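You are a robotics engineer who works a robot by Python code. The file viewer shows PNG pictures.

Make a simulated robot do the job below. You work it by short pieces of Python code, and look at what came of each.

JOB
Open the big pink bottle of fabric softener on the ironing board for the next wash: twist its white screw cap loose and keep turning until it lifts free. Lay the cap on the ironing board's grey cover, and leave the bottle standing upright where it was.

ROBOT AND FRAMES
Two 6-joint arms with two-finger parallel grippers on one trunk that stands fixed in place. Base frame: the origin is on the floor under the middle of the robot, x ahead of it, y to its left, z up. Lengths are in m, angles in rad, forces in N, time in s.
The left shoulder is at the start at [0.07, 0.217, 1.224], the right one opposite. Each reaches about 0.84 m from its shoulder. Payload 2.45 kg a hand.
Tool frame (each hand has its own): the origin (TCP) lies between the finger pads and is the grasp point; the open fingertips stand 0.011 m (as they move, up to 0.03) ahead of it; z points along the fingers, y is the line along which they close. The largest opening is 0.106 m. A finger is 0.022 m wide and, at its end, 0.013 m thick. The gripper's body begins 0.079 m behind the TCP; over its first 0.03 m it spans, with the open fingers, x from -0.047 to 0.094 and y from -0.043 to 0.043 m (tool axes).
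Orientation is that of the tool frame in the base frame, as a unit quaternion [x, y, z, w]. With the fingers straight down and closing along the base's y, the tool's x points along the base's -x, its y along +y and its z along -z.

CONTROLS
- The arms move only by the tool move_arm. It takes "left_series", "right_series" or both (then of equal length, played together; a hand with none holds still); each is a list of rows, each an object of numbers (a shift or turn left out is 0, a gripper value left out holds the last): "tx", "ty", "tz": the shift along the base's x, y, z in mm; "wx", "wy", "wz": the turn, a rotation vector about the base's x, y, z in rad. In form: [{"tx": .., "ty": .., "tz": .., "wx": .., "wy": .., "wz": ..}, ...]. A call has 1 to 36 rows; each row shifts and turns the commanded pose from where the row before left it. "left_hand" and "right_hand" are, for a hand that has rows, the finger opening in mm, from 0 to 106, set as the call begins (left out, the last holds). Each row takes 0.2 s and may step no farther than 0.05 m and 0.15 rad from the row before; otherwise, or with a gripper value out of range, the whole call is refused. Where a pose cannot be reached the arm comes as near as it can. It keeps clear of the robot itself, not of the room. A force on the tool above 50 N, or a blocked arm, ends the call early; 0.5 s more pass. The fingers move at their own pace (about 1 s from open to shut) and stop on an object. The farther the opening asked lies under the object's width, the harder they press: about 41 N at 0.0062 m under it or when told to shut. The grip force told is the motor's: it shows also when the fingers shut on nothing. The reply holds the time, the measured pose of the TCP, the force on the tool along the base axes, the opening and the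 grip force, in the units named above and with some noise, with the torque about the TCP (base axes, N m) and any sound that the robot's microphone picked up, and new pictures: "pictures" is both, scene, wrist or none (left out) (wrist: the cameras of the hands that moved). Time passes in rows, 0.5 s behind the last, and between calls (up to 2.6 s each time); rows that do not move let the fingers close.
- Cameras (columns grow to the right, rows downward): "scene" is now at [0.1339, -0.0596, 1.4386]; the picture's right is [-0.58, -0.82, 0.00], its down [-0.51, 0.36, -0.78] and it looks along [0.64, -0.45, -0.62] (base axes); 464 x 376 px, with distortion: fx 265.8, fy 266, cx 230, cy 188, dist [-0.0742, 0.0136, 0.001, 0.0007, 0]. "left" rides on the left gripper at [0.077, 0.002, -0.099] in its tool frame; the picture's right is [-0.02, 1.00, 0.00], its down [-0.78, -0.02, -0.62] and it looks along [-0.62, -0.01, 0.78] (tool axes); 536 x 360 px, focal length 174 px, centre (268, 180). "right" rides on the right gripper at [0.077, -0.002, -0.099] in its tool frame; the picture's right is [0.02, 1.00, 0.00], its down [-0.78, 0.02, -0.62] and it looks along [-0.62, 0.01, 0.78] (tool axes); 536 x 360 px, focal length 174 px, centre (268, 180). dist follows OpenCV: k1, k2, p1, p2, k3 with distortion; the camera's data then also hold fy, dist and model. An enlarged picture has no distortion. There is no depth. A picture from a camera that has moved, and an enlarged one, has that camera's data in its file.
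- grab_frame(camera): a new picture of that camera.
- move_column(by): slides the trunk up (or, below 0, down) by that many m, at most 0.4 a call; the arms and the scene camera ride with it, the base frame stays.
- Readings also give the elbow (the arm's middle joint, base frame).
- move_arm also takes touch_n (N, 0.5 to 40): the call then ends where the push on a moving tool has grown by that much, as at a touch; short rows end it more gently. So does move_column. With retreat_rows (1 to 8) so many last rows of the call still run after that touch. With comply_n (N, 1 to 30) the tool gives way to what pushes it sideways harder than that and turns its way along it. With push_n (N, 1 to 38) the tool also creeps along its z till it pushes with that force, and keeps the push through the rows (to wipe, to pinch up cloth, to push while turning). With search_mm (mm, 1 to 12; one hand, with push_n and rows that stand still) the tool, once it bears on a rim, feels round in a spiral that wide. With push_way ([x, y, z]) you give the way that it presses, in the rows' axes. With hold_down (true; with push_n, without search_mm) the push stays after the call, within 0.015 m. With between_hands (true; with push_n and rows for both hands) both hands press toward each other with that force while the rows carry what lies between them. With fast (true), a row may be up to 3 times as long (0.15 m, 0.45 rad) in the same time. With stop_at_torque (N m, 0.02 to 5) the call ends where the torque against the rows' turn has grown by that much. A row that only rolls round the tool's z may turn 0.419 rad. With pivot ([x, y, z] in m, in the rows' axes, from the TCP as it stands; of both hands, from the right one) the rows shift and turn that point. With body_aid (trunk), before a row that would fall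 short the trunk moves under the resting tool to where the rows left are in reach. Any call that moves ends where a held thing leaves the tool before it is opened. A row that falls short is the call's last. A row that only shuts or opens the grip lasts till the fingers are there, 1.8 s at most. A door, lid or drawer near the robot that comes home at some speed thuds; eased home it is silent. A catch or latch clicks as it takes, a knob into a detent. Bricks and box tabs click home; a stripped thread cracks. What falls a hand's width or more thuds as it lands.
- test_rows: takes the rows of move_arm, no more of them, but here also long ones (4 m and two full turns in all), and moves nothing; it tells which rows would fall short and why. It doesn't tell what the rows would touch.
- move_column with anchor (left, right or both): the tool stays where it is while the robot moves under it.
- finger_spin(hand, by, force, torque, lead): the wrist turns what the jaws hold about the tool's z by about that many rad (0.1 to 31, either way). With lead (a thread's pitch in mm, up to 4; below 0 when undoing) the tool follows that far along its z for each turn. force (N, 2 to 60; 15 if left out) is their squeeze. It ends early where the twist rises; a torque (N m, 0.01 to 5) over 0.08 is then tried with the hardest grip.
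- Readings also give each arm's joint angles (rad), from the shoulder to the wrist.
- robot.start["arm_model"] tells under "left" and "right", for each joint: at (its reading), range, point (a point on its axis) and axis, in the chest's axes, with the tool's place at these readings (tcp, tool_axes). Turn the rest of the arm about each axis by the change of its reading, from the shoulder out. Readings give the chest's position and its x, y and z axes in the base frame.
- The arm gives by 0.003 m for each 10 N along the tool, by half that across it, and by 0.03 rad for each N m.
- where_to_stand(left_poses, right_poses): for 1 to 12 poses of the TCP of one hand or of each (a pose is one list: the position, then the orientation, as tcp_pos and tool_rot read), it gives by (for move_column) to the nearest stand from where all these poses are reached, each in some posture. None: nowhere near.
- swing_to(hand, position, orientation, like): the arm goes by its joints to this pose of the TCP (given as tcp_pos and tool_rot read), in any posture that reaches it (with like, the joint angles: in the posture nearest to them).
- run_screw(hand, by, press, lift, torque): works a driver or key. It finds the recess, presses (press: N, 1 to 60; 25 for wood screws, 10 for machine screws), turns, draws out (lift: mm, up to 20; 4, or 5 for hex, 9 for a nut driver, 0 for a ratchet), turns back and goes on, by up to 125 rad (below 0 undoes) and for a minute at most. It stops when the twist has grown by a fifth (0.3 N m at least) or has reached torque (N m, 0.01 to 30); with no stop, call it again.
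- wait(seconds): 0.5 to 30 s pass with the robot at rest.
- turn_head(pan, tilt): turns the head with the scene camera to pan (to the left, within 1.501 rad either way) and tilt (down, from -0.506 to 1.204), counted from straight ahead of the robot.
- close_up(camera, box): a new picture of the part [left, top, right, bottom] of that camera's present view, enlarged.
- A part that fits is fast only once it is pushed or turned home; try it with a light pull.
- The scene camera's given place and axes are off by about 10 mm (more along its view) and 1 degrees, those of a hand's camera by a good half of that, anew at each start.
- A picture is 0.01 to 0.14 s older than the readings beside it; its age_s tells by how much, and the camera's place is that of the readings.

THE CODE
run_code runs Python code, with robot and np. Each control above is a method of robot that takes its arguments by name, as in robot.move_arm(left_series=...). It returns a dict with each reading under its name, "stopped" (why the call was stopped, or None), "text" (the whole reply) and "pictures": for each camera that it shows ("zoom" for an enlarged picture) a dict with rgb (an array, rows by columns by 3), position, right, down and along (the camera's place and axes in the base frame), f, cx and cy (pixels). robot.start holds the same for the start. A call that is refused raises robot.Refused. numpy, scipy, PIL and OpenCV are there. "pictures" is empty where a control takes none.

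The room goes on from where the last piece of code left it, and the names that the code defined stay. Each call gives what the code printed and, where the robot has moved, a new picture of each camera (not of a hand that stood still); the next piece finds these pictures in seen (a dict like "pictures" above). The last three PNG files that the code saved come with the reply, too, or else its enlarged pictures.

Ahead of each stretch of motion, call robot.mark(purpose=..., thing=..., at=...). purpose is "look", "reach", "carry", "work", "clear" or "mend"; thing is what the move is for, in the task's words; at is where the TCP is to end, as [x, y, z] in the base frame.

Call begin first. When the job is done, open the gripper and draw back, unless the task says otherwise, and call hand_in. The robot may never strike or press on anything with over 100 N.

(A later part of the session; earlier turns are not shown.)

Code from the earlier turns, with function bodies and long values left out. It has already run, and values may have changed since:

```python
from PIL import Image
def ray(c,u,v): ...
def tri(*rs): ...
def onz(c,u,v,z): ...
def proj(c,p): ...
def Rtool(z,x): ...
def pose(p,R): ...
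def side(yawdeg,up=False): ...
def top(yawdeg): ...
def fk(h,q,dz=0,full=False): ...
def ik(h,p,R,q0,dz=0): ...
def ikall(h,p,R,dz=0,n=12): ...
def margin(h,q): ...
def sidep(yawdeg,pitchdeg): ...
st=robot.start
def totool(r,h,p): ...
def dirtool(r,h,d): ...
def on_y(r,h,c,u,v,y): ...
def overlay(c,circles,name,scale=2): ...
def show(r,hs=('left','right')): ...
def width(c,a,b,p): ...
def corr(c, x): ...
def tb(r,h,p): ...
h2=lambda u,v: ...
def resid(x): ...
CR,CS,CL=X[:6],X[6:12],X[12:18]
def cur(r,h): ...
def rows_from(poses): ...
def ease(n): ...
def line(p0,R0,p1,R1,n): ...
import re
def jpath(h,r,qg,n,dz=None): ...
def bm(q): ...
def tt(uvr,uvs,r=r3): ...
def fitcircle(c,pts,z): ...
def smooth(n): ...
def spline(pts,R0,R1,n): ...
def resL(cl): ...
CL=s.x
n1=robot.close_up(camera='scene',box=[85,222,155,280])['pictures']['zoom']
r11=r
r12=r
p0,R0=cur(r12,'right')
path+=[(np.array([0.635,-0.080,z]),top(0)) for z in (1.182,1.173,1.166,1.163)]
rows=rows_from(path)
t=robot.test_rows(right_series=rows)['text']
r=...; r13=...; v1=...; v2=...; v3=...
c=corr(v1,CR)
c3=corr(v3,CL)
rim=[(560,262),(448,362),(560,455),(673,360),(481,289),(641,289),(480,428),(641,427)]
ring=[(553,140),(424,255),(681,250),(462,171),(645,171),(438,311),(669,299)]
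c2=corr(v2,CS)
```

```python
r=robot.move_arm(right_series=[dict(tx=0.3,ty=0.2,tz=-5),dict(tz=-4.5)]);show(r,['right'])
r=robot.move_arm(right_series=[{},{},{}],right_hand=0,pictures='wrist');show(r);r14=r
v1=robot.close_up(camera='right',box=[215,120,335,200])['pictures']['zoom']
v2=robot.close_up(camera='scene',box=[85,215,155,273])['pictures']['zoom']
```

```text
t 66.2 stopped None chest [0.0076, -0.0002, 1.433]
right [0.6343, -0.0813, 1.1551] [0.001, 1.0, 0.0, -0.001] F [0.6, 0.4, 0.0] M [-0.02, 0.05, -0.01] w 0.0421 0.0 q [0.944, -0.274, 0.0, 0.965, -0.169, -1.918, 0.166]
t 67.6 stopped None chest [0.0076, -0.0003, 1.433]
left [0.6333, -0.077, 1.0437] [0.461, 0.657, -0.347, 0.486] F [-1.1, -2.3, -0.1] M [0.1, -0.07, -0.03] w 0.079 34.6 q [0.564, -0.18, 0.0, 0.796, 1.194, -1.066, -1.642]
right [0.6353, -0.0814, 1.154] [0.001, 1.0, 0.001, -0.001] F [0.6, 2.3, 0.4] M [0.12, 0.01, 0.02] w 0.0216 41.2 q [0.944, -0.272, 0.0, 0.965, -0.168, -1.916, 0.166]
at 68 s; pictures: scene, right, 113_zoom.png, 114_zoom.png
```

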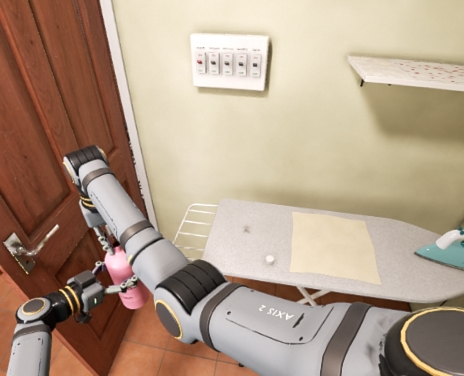

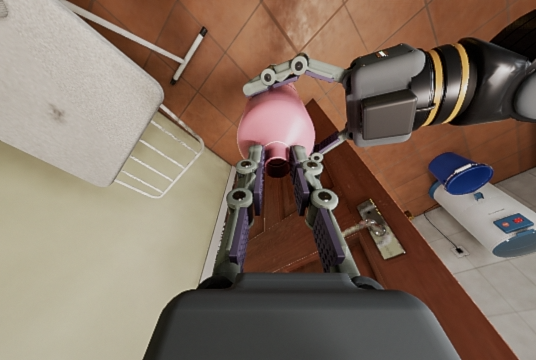

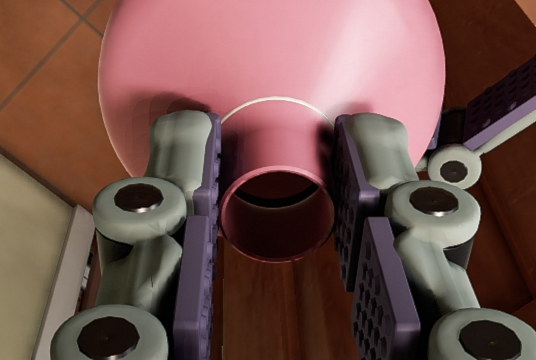

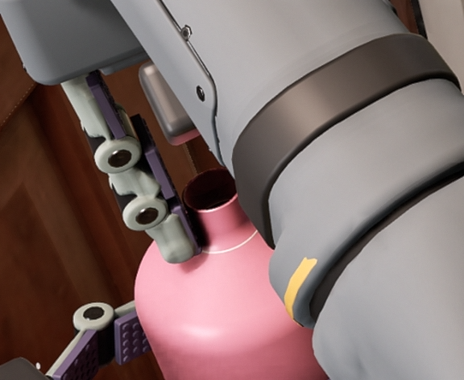

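```python
pL,RLc=cur(r14,'left');a=RLc.as_matrix()[:,2];goal=pL-0.09*a
rows=[{},{},{}]+rows_from(line(pL,RLc,goal,RLc,6))
robot.mark(purpose='clear',thing='bottle of fabric softener',at=[float(x) for x in goal])
r=robot.move_arm(left_series=rows,left_hand=106,pictures='both');show(r);r15=r
v1=robot.close_up(camera='right',box=[215,120,335,200])['pictures']['zoom']
```

```text
t 70.5 stopped None chest [0.0074, 0.0002, 1.433]
left [0.604, 0.0061, 1.0691] [0.46, 0.658, -0.346, 0.485] F [0.5, -0.3, 0.3] M [0.02, -0.02, -0.01] w 0.1059 0.0 q [0.38, -0.033, 0.0, 1.178, 1.234, -1.227, -1.471]
right [0.6349, -0.0792, 1.1508] [0.002, 1.0, 0.0, -0.001] F [-0.3, -0.4, -2.1] M [-0.01, 0.01, 0.02] w 0.0216 41.2 q [0.944, -0.272, 0.0, 0.958, -0.169, -1.911, 0.168]
at 70 s; pictures: scene, left, 117_zoom.png
```

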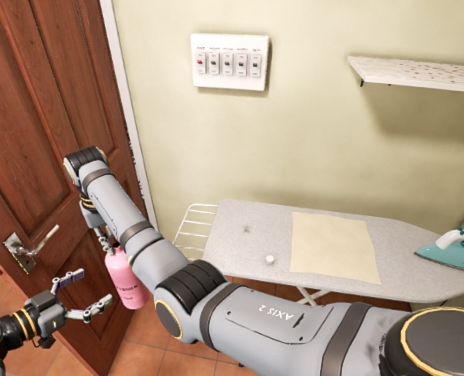

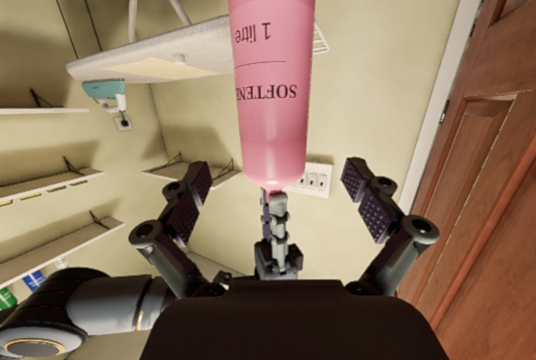

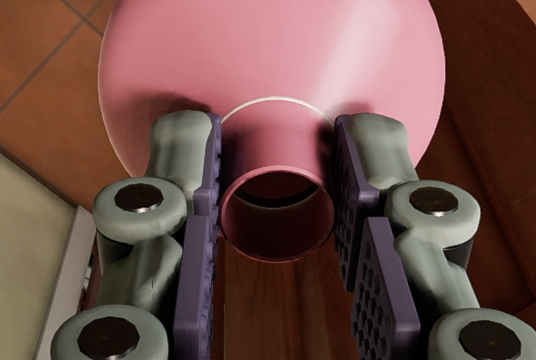

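```python
for n in ['r5','r6','r7','r8','r9','r10','r11','r12','r13','r14','r15']:
    x=globals()[n];print(n,x['left_contact_force'],x['right_contact_force'],[k for k in x if k not in st], [l for l in x['text'].split('\n') if re.search('sound|heard|thud|click|mean',l)])
print(r15['text'])
f1=robot.close_up(camera='scene',box=[60,230,240,376])
print(f1['text'])
f2=robot.close_up(camera='right',box=[140,0,410,180])
f3=robot.close_up(camera='right',box=[255,145,300,180])
```

```text
r5 [0.1, 0.0, -0.7] [0.6, 0.7, -7.2] ["right joints allow a turn about the tool's z of"] []
r6 [-0.3, 0.2, 0.7] [-0.3, -0.3, -8.1] ["right joints allow a turn about the tool's z of"] []
r7 [-1.4, 0.1, 0.2] [1.9, -0.3, -7.5] ['left_mean force', 'right_mean force', "left joints allow a turn about the tool's z of"] ['left_mean force: [-0.44, 0.32, 0.13]', 'right_mean force: [0.77, 0.03, -7.69]']
r8 [-0.4, 1.0, -0.5] [1.2, -1.1, -6.1] ["right joints allow a turn about the tool's z of"] []
r9 [-0.5, 0.3, -1.1] [0.5, -0.1, -0.7] ['fingers rolled', 'strokes'] []
r10 [0.2, 0.0, -2.1] [-0.5, 0.6, -0.3] ["right joints allow a turn about the tool's z of"] []
r11 [0.0, -0.4, -0.3] [-0.4, 0.5, -0.1] ["right joints allow a turn about the tool's z of", 'stopped in row 4 (right hand)'] []
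r12 [0.2, -0.8, -2.0] [0.3, 0.3, -1.2] ["right joints allow a turn about the tool's z of"] []
r13 [-0.1, -0.3, -0.9] [0.4, 0.8, 0.4] ["right joints allow a turn about the tool's z of"] []
r14 [-1.1, -2.3, -0.1] [0.6, 2.3, 0.4] ['left_mean force', 'right_mean force', "right joints allow a turn about the tool's z of"] ['left_mean force: [-0.44, -0.8, -1.07]', 'right_mean force: [0.35, 0.87, -0.04]']
r15 [0.5, -0.3, 0.3] [-0.3, -0.4, -2.1] ["left joints allow a turn about the tool's z of"] []
t: 70.5
left_tcp_pos: [0.604, 0.0061, 1.0691]
left_tool_rot: [0.46, 0.658, -0.346, 0.485]
left_contact_force: [0.5, -0.3, 0.3]
left_moment: [0.02, -0.02, -0.01]
left_width: 0.1059
left_finger_force: 0.0
left_joint angles: [0.38, -0.033, 0.0, 1.178, 1.234, -1.227, -1.471]
left_elbow: [0.2053, 0.2097, 1.1663]
right_tcp_pos: [0.6349, -0.0792, 1.1508]
right_tool_rot: [0.002, 1.0, 0.0, -0.001]
right_contact_force: [-0.3, -0.4, -2.1]
right_moment: [-0.01, 0.01, 0.02]
right_width: 0.0216
right_finger_force: 41.2
right_joint angles: [0.944, -0.272, 0.0, 0.958, -0.169, -1.911, 0.168]
right_elbow: [0.3189, -0.138, 1.29]
left joints allow a turn about the tool's z of: [1.396, -4.363]
trunk travel left (down, up): [-0.907, 0.033]
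chest position: [0.0074, 0.0002, 1.433]
chest axes: [[1.0, 0.0, -0.0048], [0.0, 1.0, -0.0002], [0.0048, 0.0002, 1.0]]
head pan, tilt: [-0.616, 0.667]
2.41 times; it has an f, cx and cy of its own
at 70 s; pictures: 119_zoom.png, 120_zoom.png, 121_zoom.png
```

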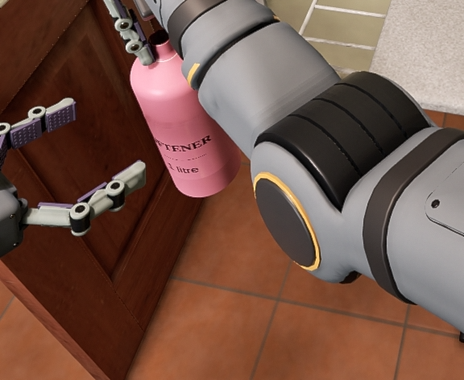

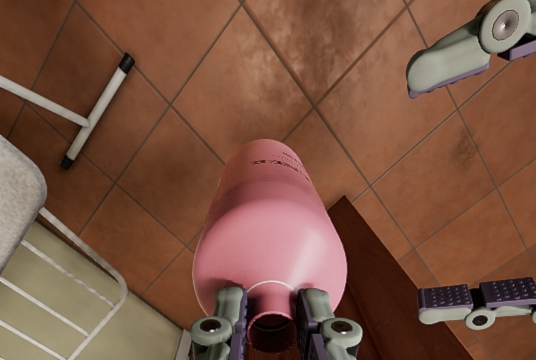

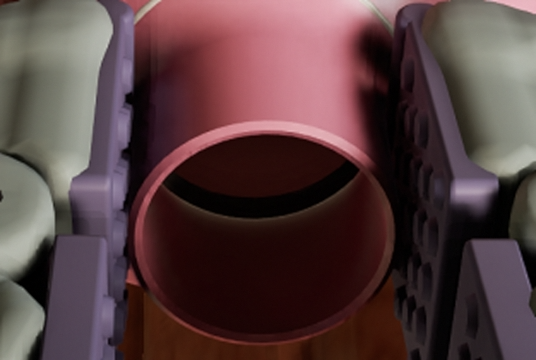

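```python
p0,R0=cur(r15,'right');HOME=np.array([0.6007,-0.4876])
path=spline([p0,(0.642,-0.18,1.158),(0.641,-0.28,1.16),(0.627,-0.39,1.158),(0.607,-0.468,1.15),(*HOME,1.141)],R0,top(0),22)
rows=rows_from(path);t=robot.test_rows(right_series=rows+[dict(tz=-15)])['text'];print(t,min(p[2] for p,_ in path))
if t.startswith('every'):
    robot.mark(purpose='carry',thing='bottle of fabric softener',at=[0.6007,-0.4876,1.13])
    r=robot.move_arm(right_series=rows,pictures='both');show(r);r16=r
    v3=robot.close_up(camera='left',box=[130,40,310,160])['pictures']['zoom']
    v2=robot.close_up(camera='scene',box=[205,185,315,275])['pictures']['zoom']
```

```text
every row is in reach 1.141
t 76.1 stopped None chest [0.0072, -0.0037, 1.4341]
left [0.6048, 0.005, 1.0704] [0.461, 0.657, -0.347, 0.485] F [-0.8, -0.1, 0.4] M [0.0, 0.0, -0.04] w 0.1059 0.0 q [0.38, -0.031, 0.0, 1.176, 1.236, -1.229, -1.473]
right [0.6013, -0.4883, 1.1438] [0.002, 1.0, -0.002, 0.001] F [-0.3, -0.5, -8.1] M [0.02, -0.01, 0.0] w 0.0216 41.4 q [0.962, 0.517, 0.0, 0.813, 0.293, -1.817, -0.36]
at 76 s; pictures: scene, right, 124_zoom.png, 125_zoom.png
```

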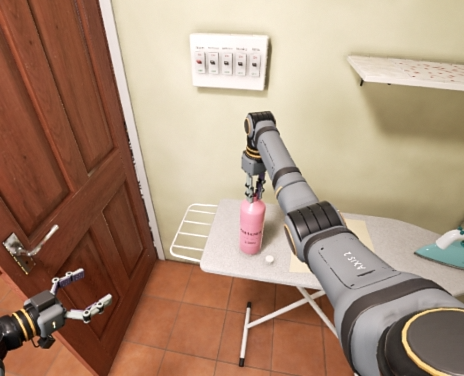

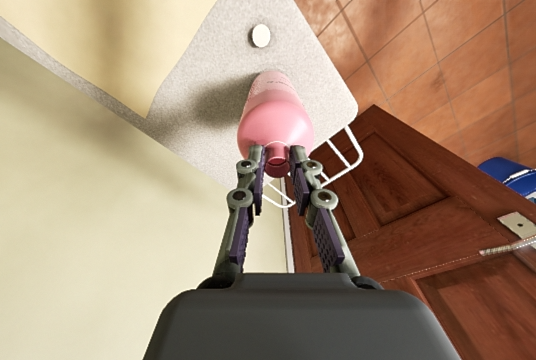

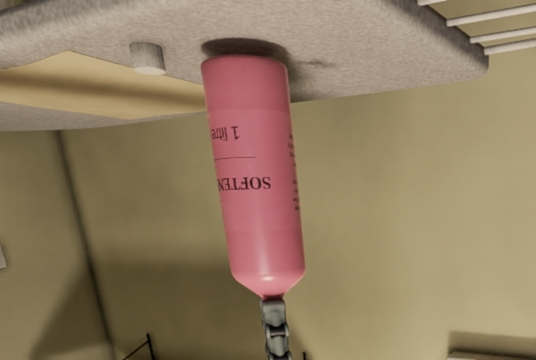

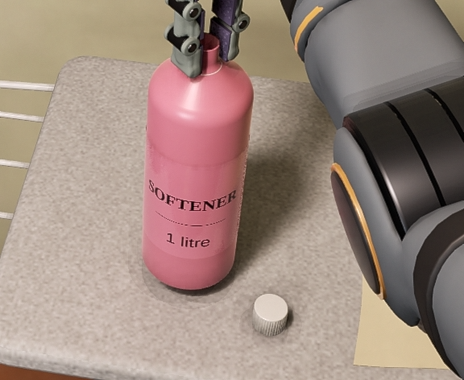

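```python
r=robot.move_arm(right_series=[dict(tx=-0.5,tz=-4),dict(tz=-4),dict(tz=-3)]+[dict(tz=-1.5)]*7,touch_n=6,pictures='wrist');show(r,['right']);r17=r
v3=robot.close_up(camera='left',box=[130,40,310,160])['pictures']['zoom']
v2=robot.close_up(camera='scene',box=[205,185,315,275])['pictures']['zoom']
```

```text
t 78.4 stopped stopped in row 9 (right hand): the force on the tool changed by as much as was asked; the commanded pose now lies on the row's line, as far along as the tool got chest [0.007, -0.0038, 1.434]
right [0.6005, -0.4886, 1.13] [0.002, 1.0, -0.002, 0.001] F [0.1, 0.4, -4.1] M [0.05, 0.0, -0.01] w 0.0216 41.0 q [0.951, 0.517, 0.0, 0.785, 0.295, -1.782, -0.365]
at 78 s; pictures: scene, right, 128_zoom.png, 129_zoom.png
```

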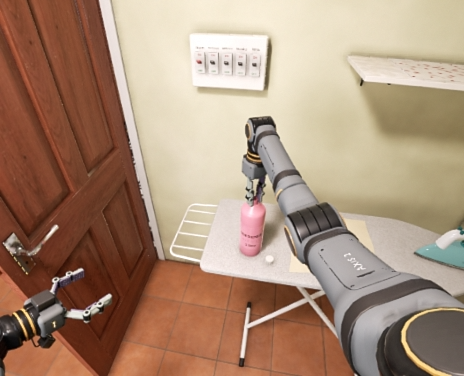

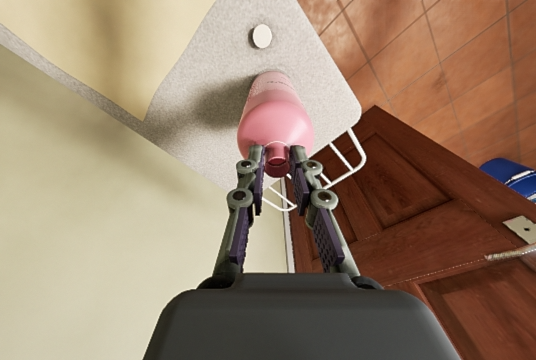

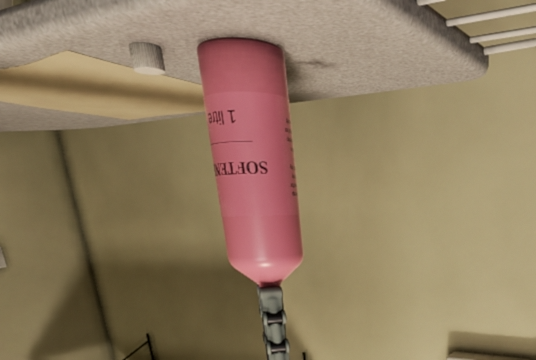

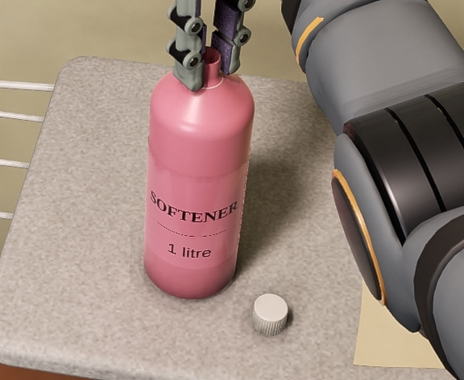

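```python
p0,R0=cur(r17,'right');goal=np.array([0.592,-0.505,1.22])
path=spline([p0,p0+[0,0,0.04],goal],R0,R0,7)
rows=[{},{},{}]+rows_from(path);t=robot.test_rows(right_series=rows)['text'];print(t)
if t.startswith('every'):
    robot.mark(purpose='clear',thing='bottle of fabric softener',at=[float(x) for x in goal])
    r=robot.move_arm(right_series=rows,right_hand=106,pictures='both');show(r);r18=r
    e1=robot.close_up(camera='scene',box=[222,190,292,262])['pictures']['zoom']
    e2=robot.close_up(camera='scene',box=[205,185,315,275])['pictures']['zoom']
    e3=robot.close_up(camera='left',box=[130,40,310,160])['pictures']['zoom']
```

```text
every row is in reach
t 82.6 stopped None chest [0.0049, -0.0014, 1.4337]
left [0.6036, 0.0058, 1.0697] [0.46, 0.658, -0.346, 0.486] F [-0.2, -0.7, -0.2] M [-0.01, -0.02, 0.02] w 0.1059 0.0 q [0.384, -0.033, 0.0, 1.173, 1.236, -1.227, -1.473]
right [0.5898, -0.5054, 1.2188] [0.002, 1.0, -0.001, 0.001] F [-0.2, 0.0, -0.3] M [0.01, 0.02, 0.0] w 0.1058 0.1 q [1.072, 0.567, 0.0, 0.846, 0.281, -1.965, -0.396]
at 83 s; pictures: scene, right, 133_zoom.png, 134_zoom.png, 135_zoom.png
```

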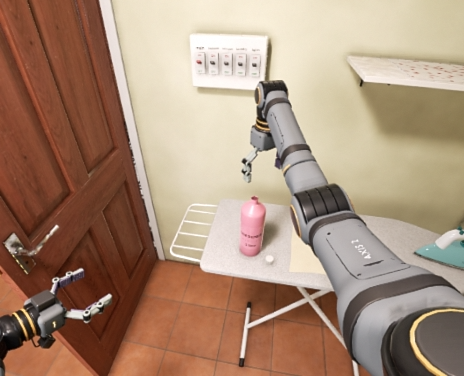

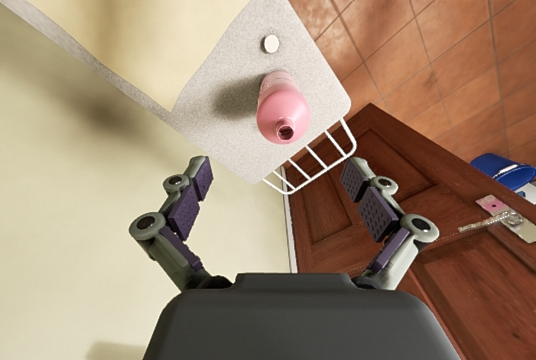

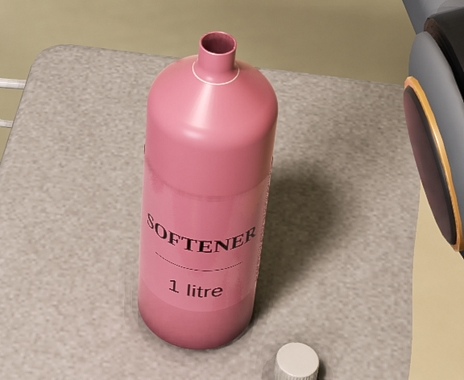

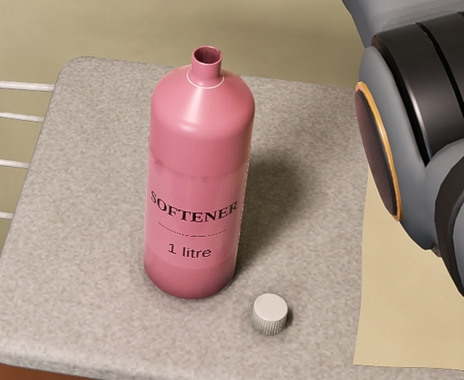

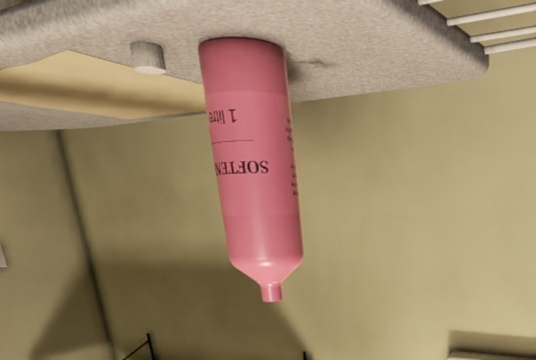

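Request:
hand_in()

```text
Handed in.
```

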